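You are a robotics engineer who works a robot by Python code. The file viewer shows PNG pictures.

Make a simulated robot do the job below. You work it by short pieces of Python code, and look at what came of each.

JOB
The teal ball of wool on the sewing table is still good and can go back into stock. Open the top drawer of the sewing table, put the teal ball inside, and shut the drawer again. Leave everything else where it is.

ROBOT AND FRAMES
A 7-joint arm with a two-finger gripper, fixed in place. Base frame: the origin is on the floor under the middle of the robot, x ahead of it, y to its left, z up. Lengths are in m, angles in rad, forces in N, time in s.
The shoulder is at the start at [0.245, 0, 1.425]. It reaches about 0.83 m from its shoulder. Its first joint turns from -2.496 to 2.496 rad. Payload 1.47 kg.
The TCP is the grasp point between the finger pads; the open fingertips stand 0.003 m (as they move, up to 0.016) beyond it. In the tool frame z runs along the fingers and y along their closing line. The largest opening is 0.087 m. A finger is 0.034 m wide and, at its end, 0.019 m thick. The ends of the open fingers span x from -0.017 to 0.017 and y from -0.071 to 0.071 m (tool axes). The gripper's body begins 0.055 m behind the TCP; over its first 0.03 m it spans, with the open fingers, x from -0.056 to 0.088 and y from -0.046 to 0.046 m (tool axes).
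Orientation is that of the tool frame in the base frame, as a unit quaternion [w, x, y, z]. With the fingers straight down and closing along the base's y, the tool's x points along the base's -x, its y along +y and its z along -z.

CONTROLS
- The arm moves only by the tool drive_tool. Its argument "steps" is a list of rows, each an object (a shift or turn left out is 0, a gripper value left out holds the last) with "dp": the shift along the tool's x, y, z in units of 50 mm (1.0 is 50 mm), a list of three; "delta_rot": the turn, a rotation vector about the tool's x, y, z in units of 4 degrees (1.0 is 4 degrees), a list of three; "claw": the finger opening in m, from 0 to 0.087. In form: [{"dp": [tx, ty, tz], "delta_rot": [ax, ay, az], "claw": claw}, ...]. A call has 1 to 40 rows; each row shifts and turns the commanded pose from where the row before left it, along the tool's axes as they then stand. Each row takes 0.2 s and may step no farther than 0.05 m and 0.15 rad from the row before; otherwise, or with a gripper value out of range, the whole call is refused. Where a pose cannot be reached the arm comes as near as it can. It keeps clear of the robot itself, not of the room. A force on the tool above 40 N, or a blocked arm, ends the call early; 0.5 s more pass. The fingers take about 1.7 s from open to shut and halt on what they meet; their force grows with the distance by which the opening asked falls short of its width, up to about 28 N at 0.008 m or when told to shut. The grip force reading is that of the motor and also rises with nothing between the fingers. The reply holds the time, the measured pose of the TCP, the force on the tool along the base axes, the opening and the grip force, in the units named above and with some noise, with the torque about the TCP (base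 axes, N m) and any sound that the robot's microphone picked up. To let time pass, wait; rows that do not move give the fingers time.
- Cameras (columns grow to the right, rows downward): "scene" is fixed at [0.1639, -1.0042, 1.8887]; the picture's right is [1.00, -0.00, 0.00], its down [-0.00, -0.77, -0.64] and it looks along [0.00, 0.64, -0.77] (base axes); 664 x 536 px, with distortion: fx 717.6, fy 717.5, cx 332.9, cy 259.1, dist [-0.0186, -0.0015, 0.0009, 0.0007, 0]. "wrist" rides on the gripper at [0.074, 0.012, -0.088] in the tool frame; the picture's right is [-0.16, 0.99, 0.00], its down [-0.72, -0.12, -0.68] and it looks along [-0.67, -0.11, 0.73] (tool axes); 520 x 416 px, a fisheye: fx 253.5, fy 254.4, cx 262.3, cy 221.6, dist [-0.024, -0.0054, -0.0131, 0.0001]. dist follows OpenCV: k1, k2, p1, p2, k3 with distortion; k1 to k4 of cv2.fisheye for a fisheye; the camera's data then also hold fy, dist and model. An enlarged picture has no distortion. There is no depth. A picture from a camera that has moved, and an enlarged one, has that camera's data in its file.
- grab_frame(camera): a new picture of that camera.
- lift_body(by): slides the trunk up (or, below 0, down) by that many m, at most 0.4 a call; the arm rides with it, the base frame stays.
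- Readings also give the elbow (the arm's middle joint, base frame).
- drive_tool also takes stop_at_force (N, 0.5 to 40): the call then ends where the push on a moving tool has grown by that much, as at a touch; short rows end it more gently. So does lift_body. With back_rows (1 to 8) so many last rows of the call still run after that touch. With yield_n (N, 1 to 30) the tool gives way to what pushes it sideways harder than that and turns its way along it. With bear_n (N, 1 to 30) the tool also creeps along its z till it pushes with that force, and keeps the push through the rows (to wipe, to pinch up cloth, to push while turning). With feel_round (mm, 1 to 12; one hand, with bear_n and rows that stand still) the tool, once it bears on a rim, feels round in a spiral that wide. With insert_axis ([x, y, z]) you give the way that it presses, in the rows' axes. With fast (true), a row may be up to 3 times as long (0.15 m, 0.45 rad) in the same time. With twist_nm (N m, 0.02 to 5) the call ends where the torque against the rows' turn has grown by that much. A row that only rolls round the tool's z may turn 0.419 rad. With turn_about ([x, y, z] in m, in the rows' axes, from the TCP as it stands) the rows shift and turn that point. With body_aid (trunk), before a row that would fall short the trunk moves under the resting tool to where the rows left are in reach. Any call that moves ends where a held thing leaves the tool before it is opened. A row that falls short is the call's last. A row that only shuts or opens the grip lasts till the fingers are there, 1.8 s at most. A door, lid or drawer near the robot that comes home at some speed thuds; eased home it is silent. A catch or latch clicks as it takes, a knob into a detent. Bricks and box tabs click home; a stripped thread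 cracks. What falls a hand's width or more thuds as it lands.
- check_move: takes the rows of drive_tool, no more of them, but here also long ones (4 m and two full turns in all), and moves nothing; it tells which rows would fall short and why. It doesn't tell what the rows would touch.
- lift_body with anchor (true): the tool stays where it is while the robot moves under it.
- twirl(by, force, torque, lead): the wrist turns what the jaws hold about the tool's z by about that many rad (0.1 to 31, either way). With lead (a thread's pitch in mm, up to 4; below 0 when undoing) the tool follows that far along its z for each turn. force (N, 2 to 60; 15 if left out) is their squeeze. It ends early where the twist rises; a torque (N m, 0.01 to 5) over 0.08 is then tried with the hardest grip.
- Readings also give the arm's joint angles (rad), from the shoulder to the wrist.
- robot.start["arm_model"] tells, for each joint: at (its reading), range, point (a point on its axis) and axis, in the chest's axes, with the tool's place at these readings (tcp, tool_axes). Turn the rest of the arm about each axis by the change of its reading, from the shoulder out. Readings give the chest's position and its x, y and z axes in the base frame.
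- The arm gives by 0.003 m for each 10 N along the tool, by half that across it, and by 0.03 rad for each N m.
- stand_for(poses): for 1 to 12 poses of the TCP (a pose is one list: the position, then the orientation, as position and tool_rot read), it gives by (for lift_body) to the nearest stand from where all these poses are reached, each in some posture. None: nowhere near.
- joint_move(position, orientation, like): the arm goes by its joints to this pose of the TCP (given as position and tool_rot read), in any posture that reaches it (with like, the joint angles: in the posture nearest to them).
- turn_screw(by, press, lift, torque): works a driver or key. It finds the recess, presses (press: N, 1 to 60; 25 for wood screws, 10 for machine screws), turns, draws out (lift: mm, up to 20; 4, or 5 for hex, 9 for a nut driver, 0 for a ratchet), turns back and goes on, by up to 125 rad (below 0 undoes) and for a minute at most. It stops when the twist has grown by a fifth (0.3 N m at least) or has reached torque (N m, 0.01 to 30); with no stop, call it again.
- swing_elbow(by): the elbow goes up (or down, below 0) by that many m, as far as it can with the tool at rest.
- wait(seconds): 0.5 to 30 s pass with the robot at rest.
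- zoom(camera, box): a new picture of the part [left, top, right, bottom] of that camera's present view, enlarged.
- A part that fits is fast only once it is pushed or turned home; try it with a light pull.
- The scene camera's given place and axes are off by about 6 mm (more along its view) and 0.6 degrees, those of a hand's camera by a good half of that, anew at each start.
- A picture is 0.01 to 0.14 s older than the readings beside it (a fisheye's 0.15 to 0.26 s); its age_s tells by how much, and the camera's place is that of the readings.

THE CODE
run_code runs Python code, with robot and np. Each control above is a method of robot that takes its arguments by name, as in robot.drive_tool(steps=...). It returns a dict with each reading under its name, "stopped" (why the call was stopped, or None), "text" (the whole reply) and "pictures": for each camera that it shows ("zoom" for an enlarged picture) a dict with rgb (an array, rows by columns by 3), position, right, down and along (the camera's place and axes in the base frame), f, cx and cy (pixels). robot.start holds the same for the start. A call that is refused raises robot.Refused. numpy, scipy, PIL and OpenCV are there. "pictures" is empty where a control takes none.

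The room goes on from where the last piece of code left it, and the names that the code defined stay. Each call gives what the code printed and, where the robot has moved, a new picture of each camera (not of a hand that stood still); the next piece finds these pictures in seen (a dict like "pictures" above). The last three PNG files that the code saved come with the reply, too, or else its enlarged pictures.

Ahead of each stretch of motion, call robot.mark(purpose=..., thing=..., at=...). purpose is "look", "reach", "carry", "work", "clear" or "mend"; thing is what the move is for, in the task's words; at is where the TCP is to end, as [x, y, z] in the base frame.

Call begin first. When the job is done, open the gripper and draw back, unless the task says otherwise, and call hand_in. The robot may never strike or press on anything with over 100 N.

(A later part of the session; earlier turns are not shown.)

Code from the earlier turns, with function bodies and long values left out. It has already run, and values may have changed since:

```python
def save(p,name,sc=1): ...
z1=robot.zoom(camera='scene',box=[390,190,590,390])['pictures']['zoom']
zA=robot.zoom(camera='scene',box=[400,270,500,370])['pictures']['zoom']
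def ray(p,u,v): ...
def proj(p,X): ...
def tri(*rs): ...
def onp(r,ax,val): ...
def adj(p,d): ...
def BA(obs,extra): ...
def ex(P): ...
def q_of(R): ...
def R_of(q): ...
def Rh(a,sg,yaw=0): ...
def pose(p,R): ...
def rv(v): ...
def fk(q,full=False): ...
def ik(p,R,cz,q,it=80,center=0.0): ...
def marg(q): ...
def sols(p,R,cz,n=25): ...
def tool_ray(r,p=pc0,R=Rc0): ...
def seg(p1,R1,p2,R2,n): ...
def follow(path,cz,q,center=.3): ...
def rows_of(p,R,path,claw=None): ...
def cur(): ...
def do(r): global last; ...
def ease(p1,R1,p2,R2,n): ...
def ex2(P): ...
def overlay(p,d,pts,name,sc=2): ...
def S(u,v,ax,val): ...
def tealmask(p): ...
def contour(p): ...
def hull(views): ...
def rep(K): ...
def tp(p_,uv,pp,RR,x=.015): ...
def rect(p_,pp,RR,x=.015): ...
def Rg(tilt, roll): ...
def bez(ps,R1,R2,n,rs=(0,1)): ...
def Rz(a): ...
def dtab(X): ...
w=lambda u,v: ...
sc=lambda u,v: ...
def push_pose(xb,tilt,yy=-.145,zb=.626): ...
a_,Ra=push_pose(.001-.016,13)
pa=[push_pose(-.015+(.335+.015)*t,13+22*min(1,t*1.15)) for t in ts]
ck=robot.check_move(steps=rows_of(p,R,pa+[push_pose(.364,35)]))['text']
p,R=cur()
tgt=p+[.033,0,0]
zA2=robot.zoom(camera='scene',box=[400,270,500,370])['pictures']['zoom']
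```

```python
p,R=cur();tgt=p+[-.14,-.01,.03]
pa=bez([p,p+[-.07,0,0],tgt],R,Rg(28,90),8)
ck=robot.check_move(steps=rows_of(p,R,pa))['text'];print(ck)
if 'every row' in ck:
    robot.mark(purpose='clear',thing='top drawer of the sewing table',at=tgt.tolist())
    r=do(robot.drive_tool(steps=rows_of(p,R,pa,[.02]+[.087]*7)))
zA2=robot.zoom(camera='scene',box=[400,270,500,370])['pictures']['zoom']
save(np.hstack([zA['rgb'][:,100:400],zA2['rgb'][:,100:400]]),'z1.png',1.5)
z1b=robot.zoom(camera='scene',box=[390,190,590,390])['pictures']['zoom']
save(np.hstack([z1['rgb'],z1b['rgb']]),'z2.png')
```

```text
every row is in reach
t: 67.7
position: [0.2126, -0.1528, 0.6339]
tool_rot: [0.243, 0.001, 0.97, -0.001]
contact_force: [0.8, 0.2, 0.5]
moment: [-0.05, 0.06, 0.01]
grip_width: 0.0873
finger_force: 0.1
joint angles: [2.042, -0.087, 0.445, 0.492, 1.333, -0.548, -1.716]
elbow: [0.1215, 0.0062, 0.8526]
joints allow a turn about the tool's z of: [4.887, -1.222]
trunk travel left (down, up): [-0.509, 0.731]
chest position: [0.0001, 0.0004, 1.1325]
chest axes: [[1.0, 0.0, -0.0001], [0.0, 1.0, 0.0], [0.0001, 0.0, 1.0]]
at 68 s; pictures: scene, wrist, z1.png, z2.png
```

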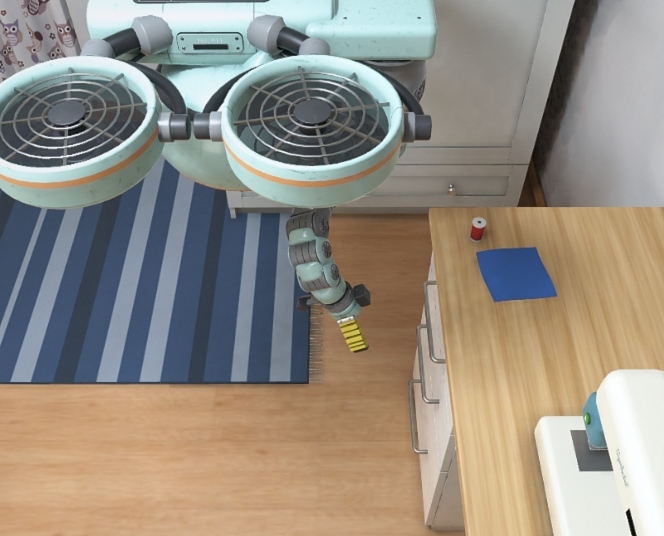

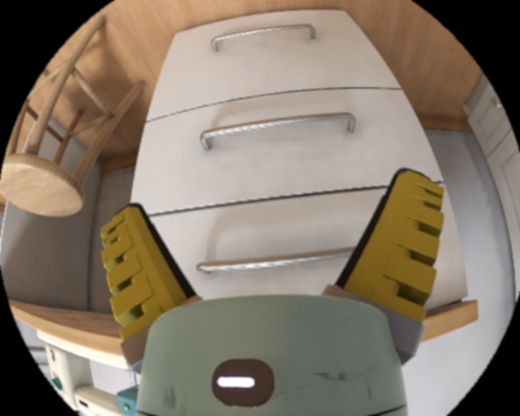

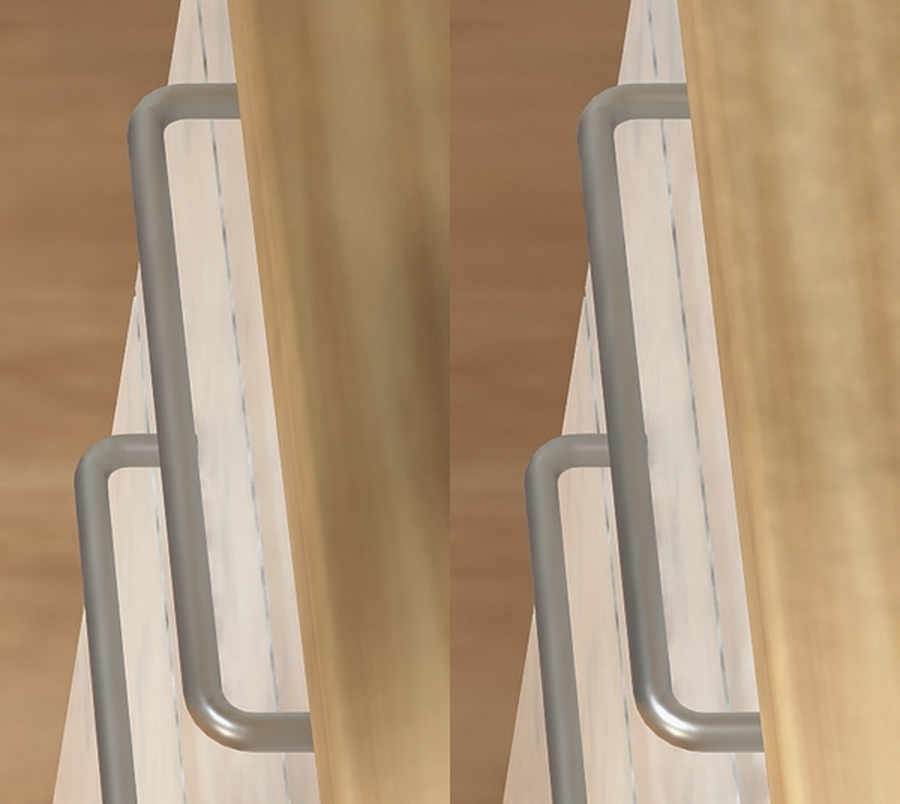

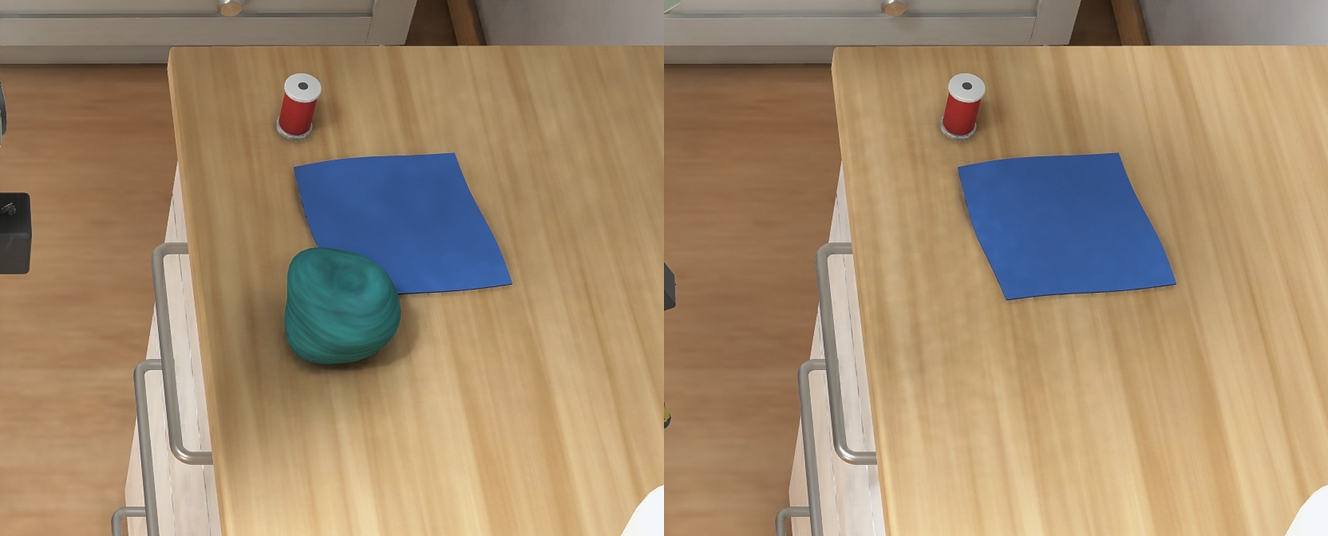

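Request:
hand_in()

```text
Handed in.
```

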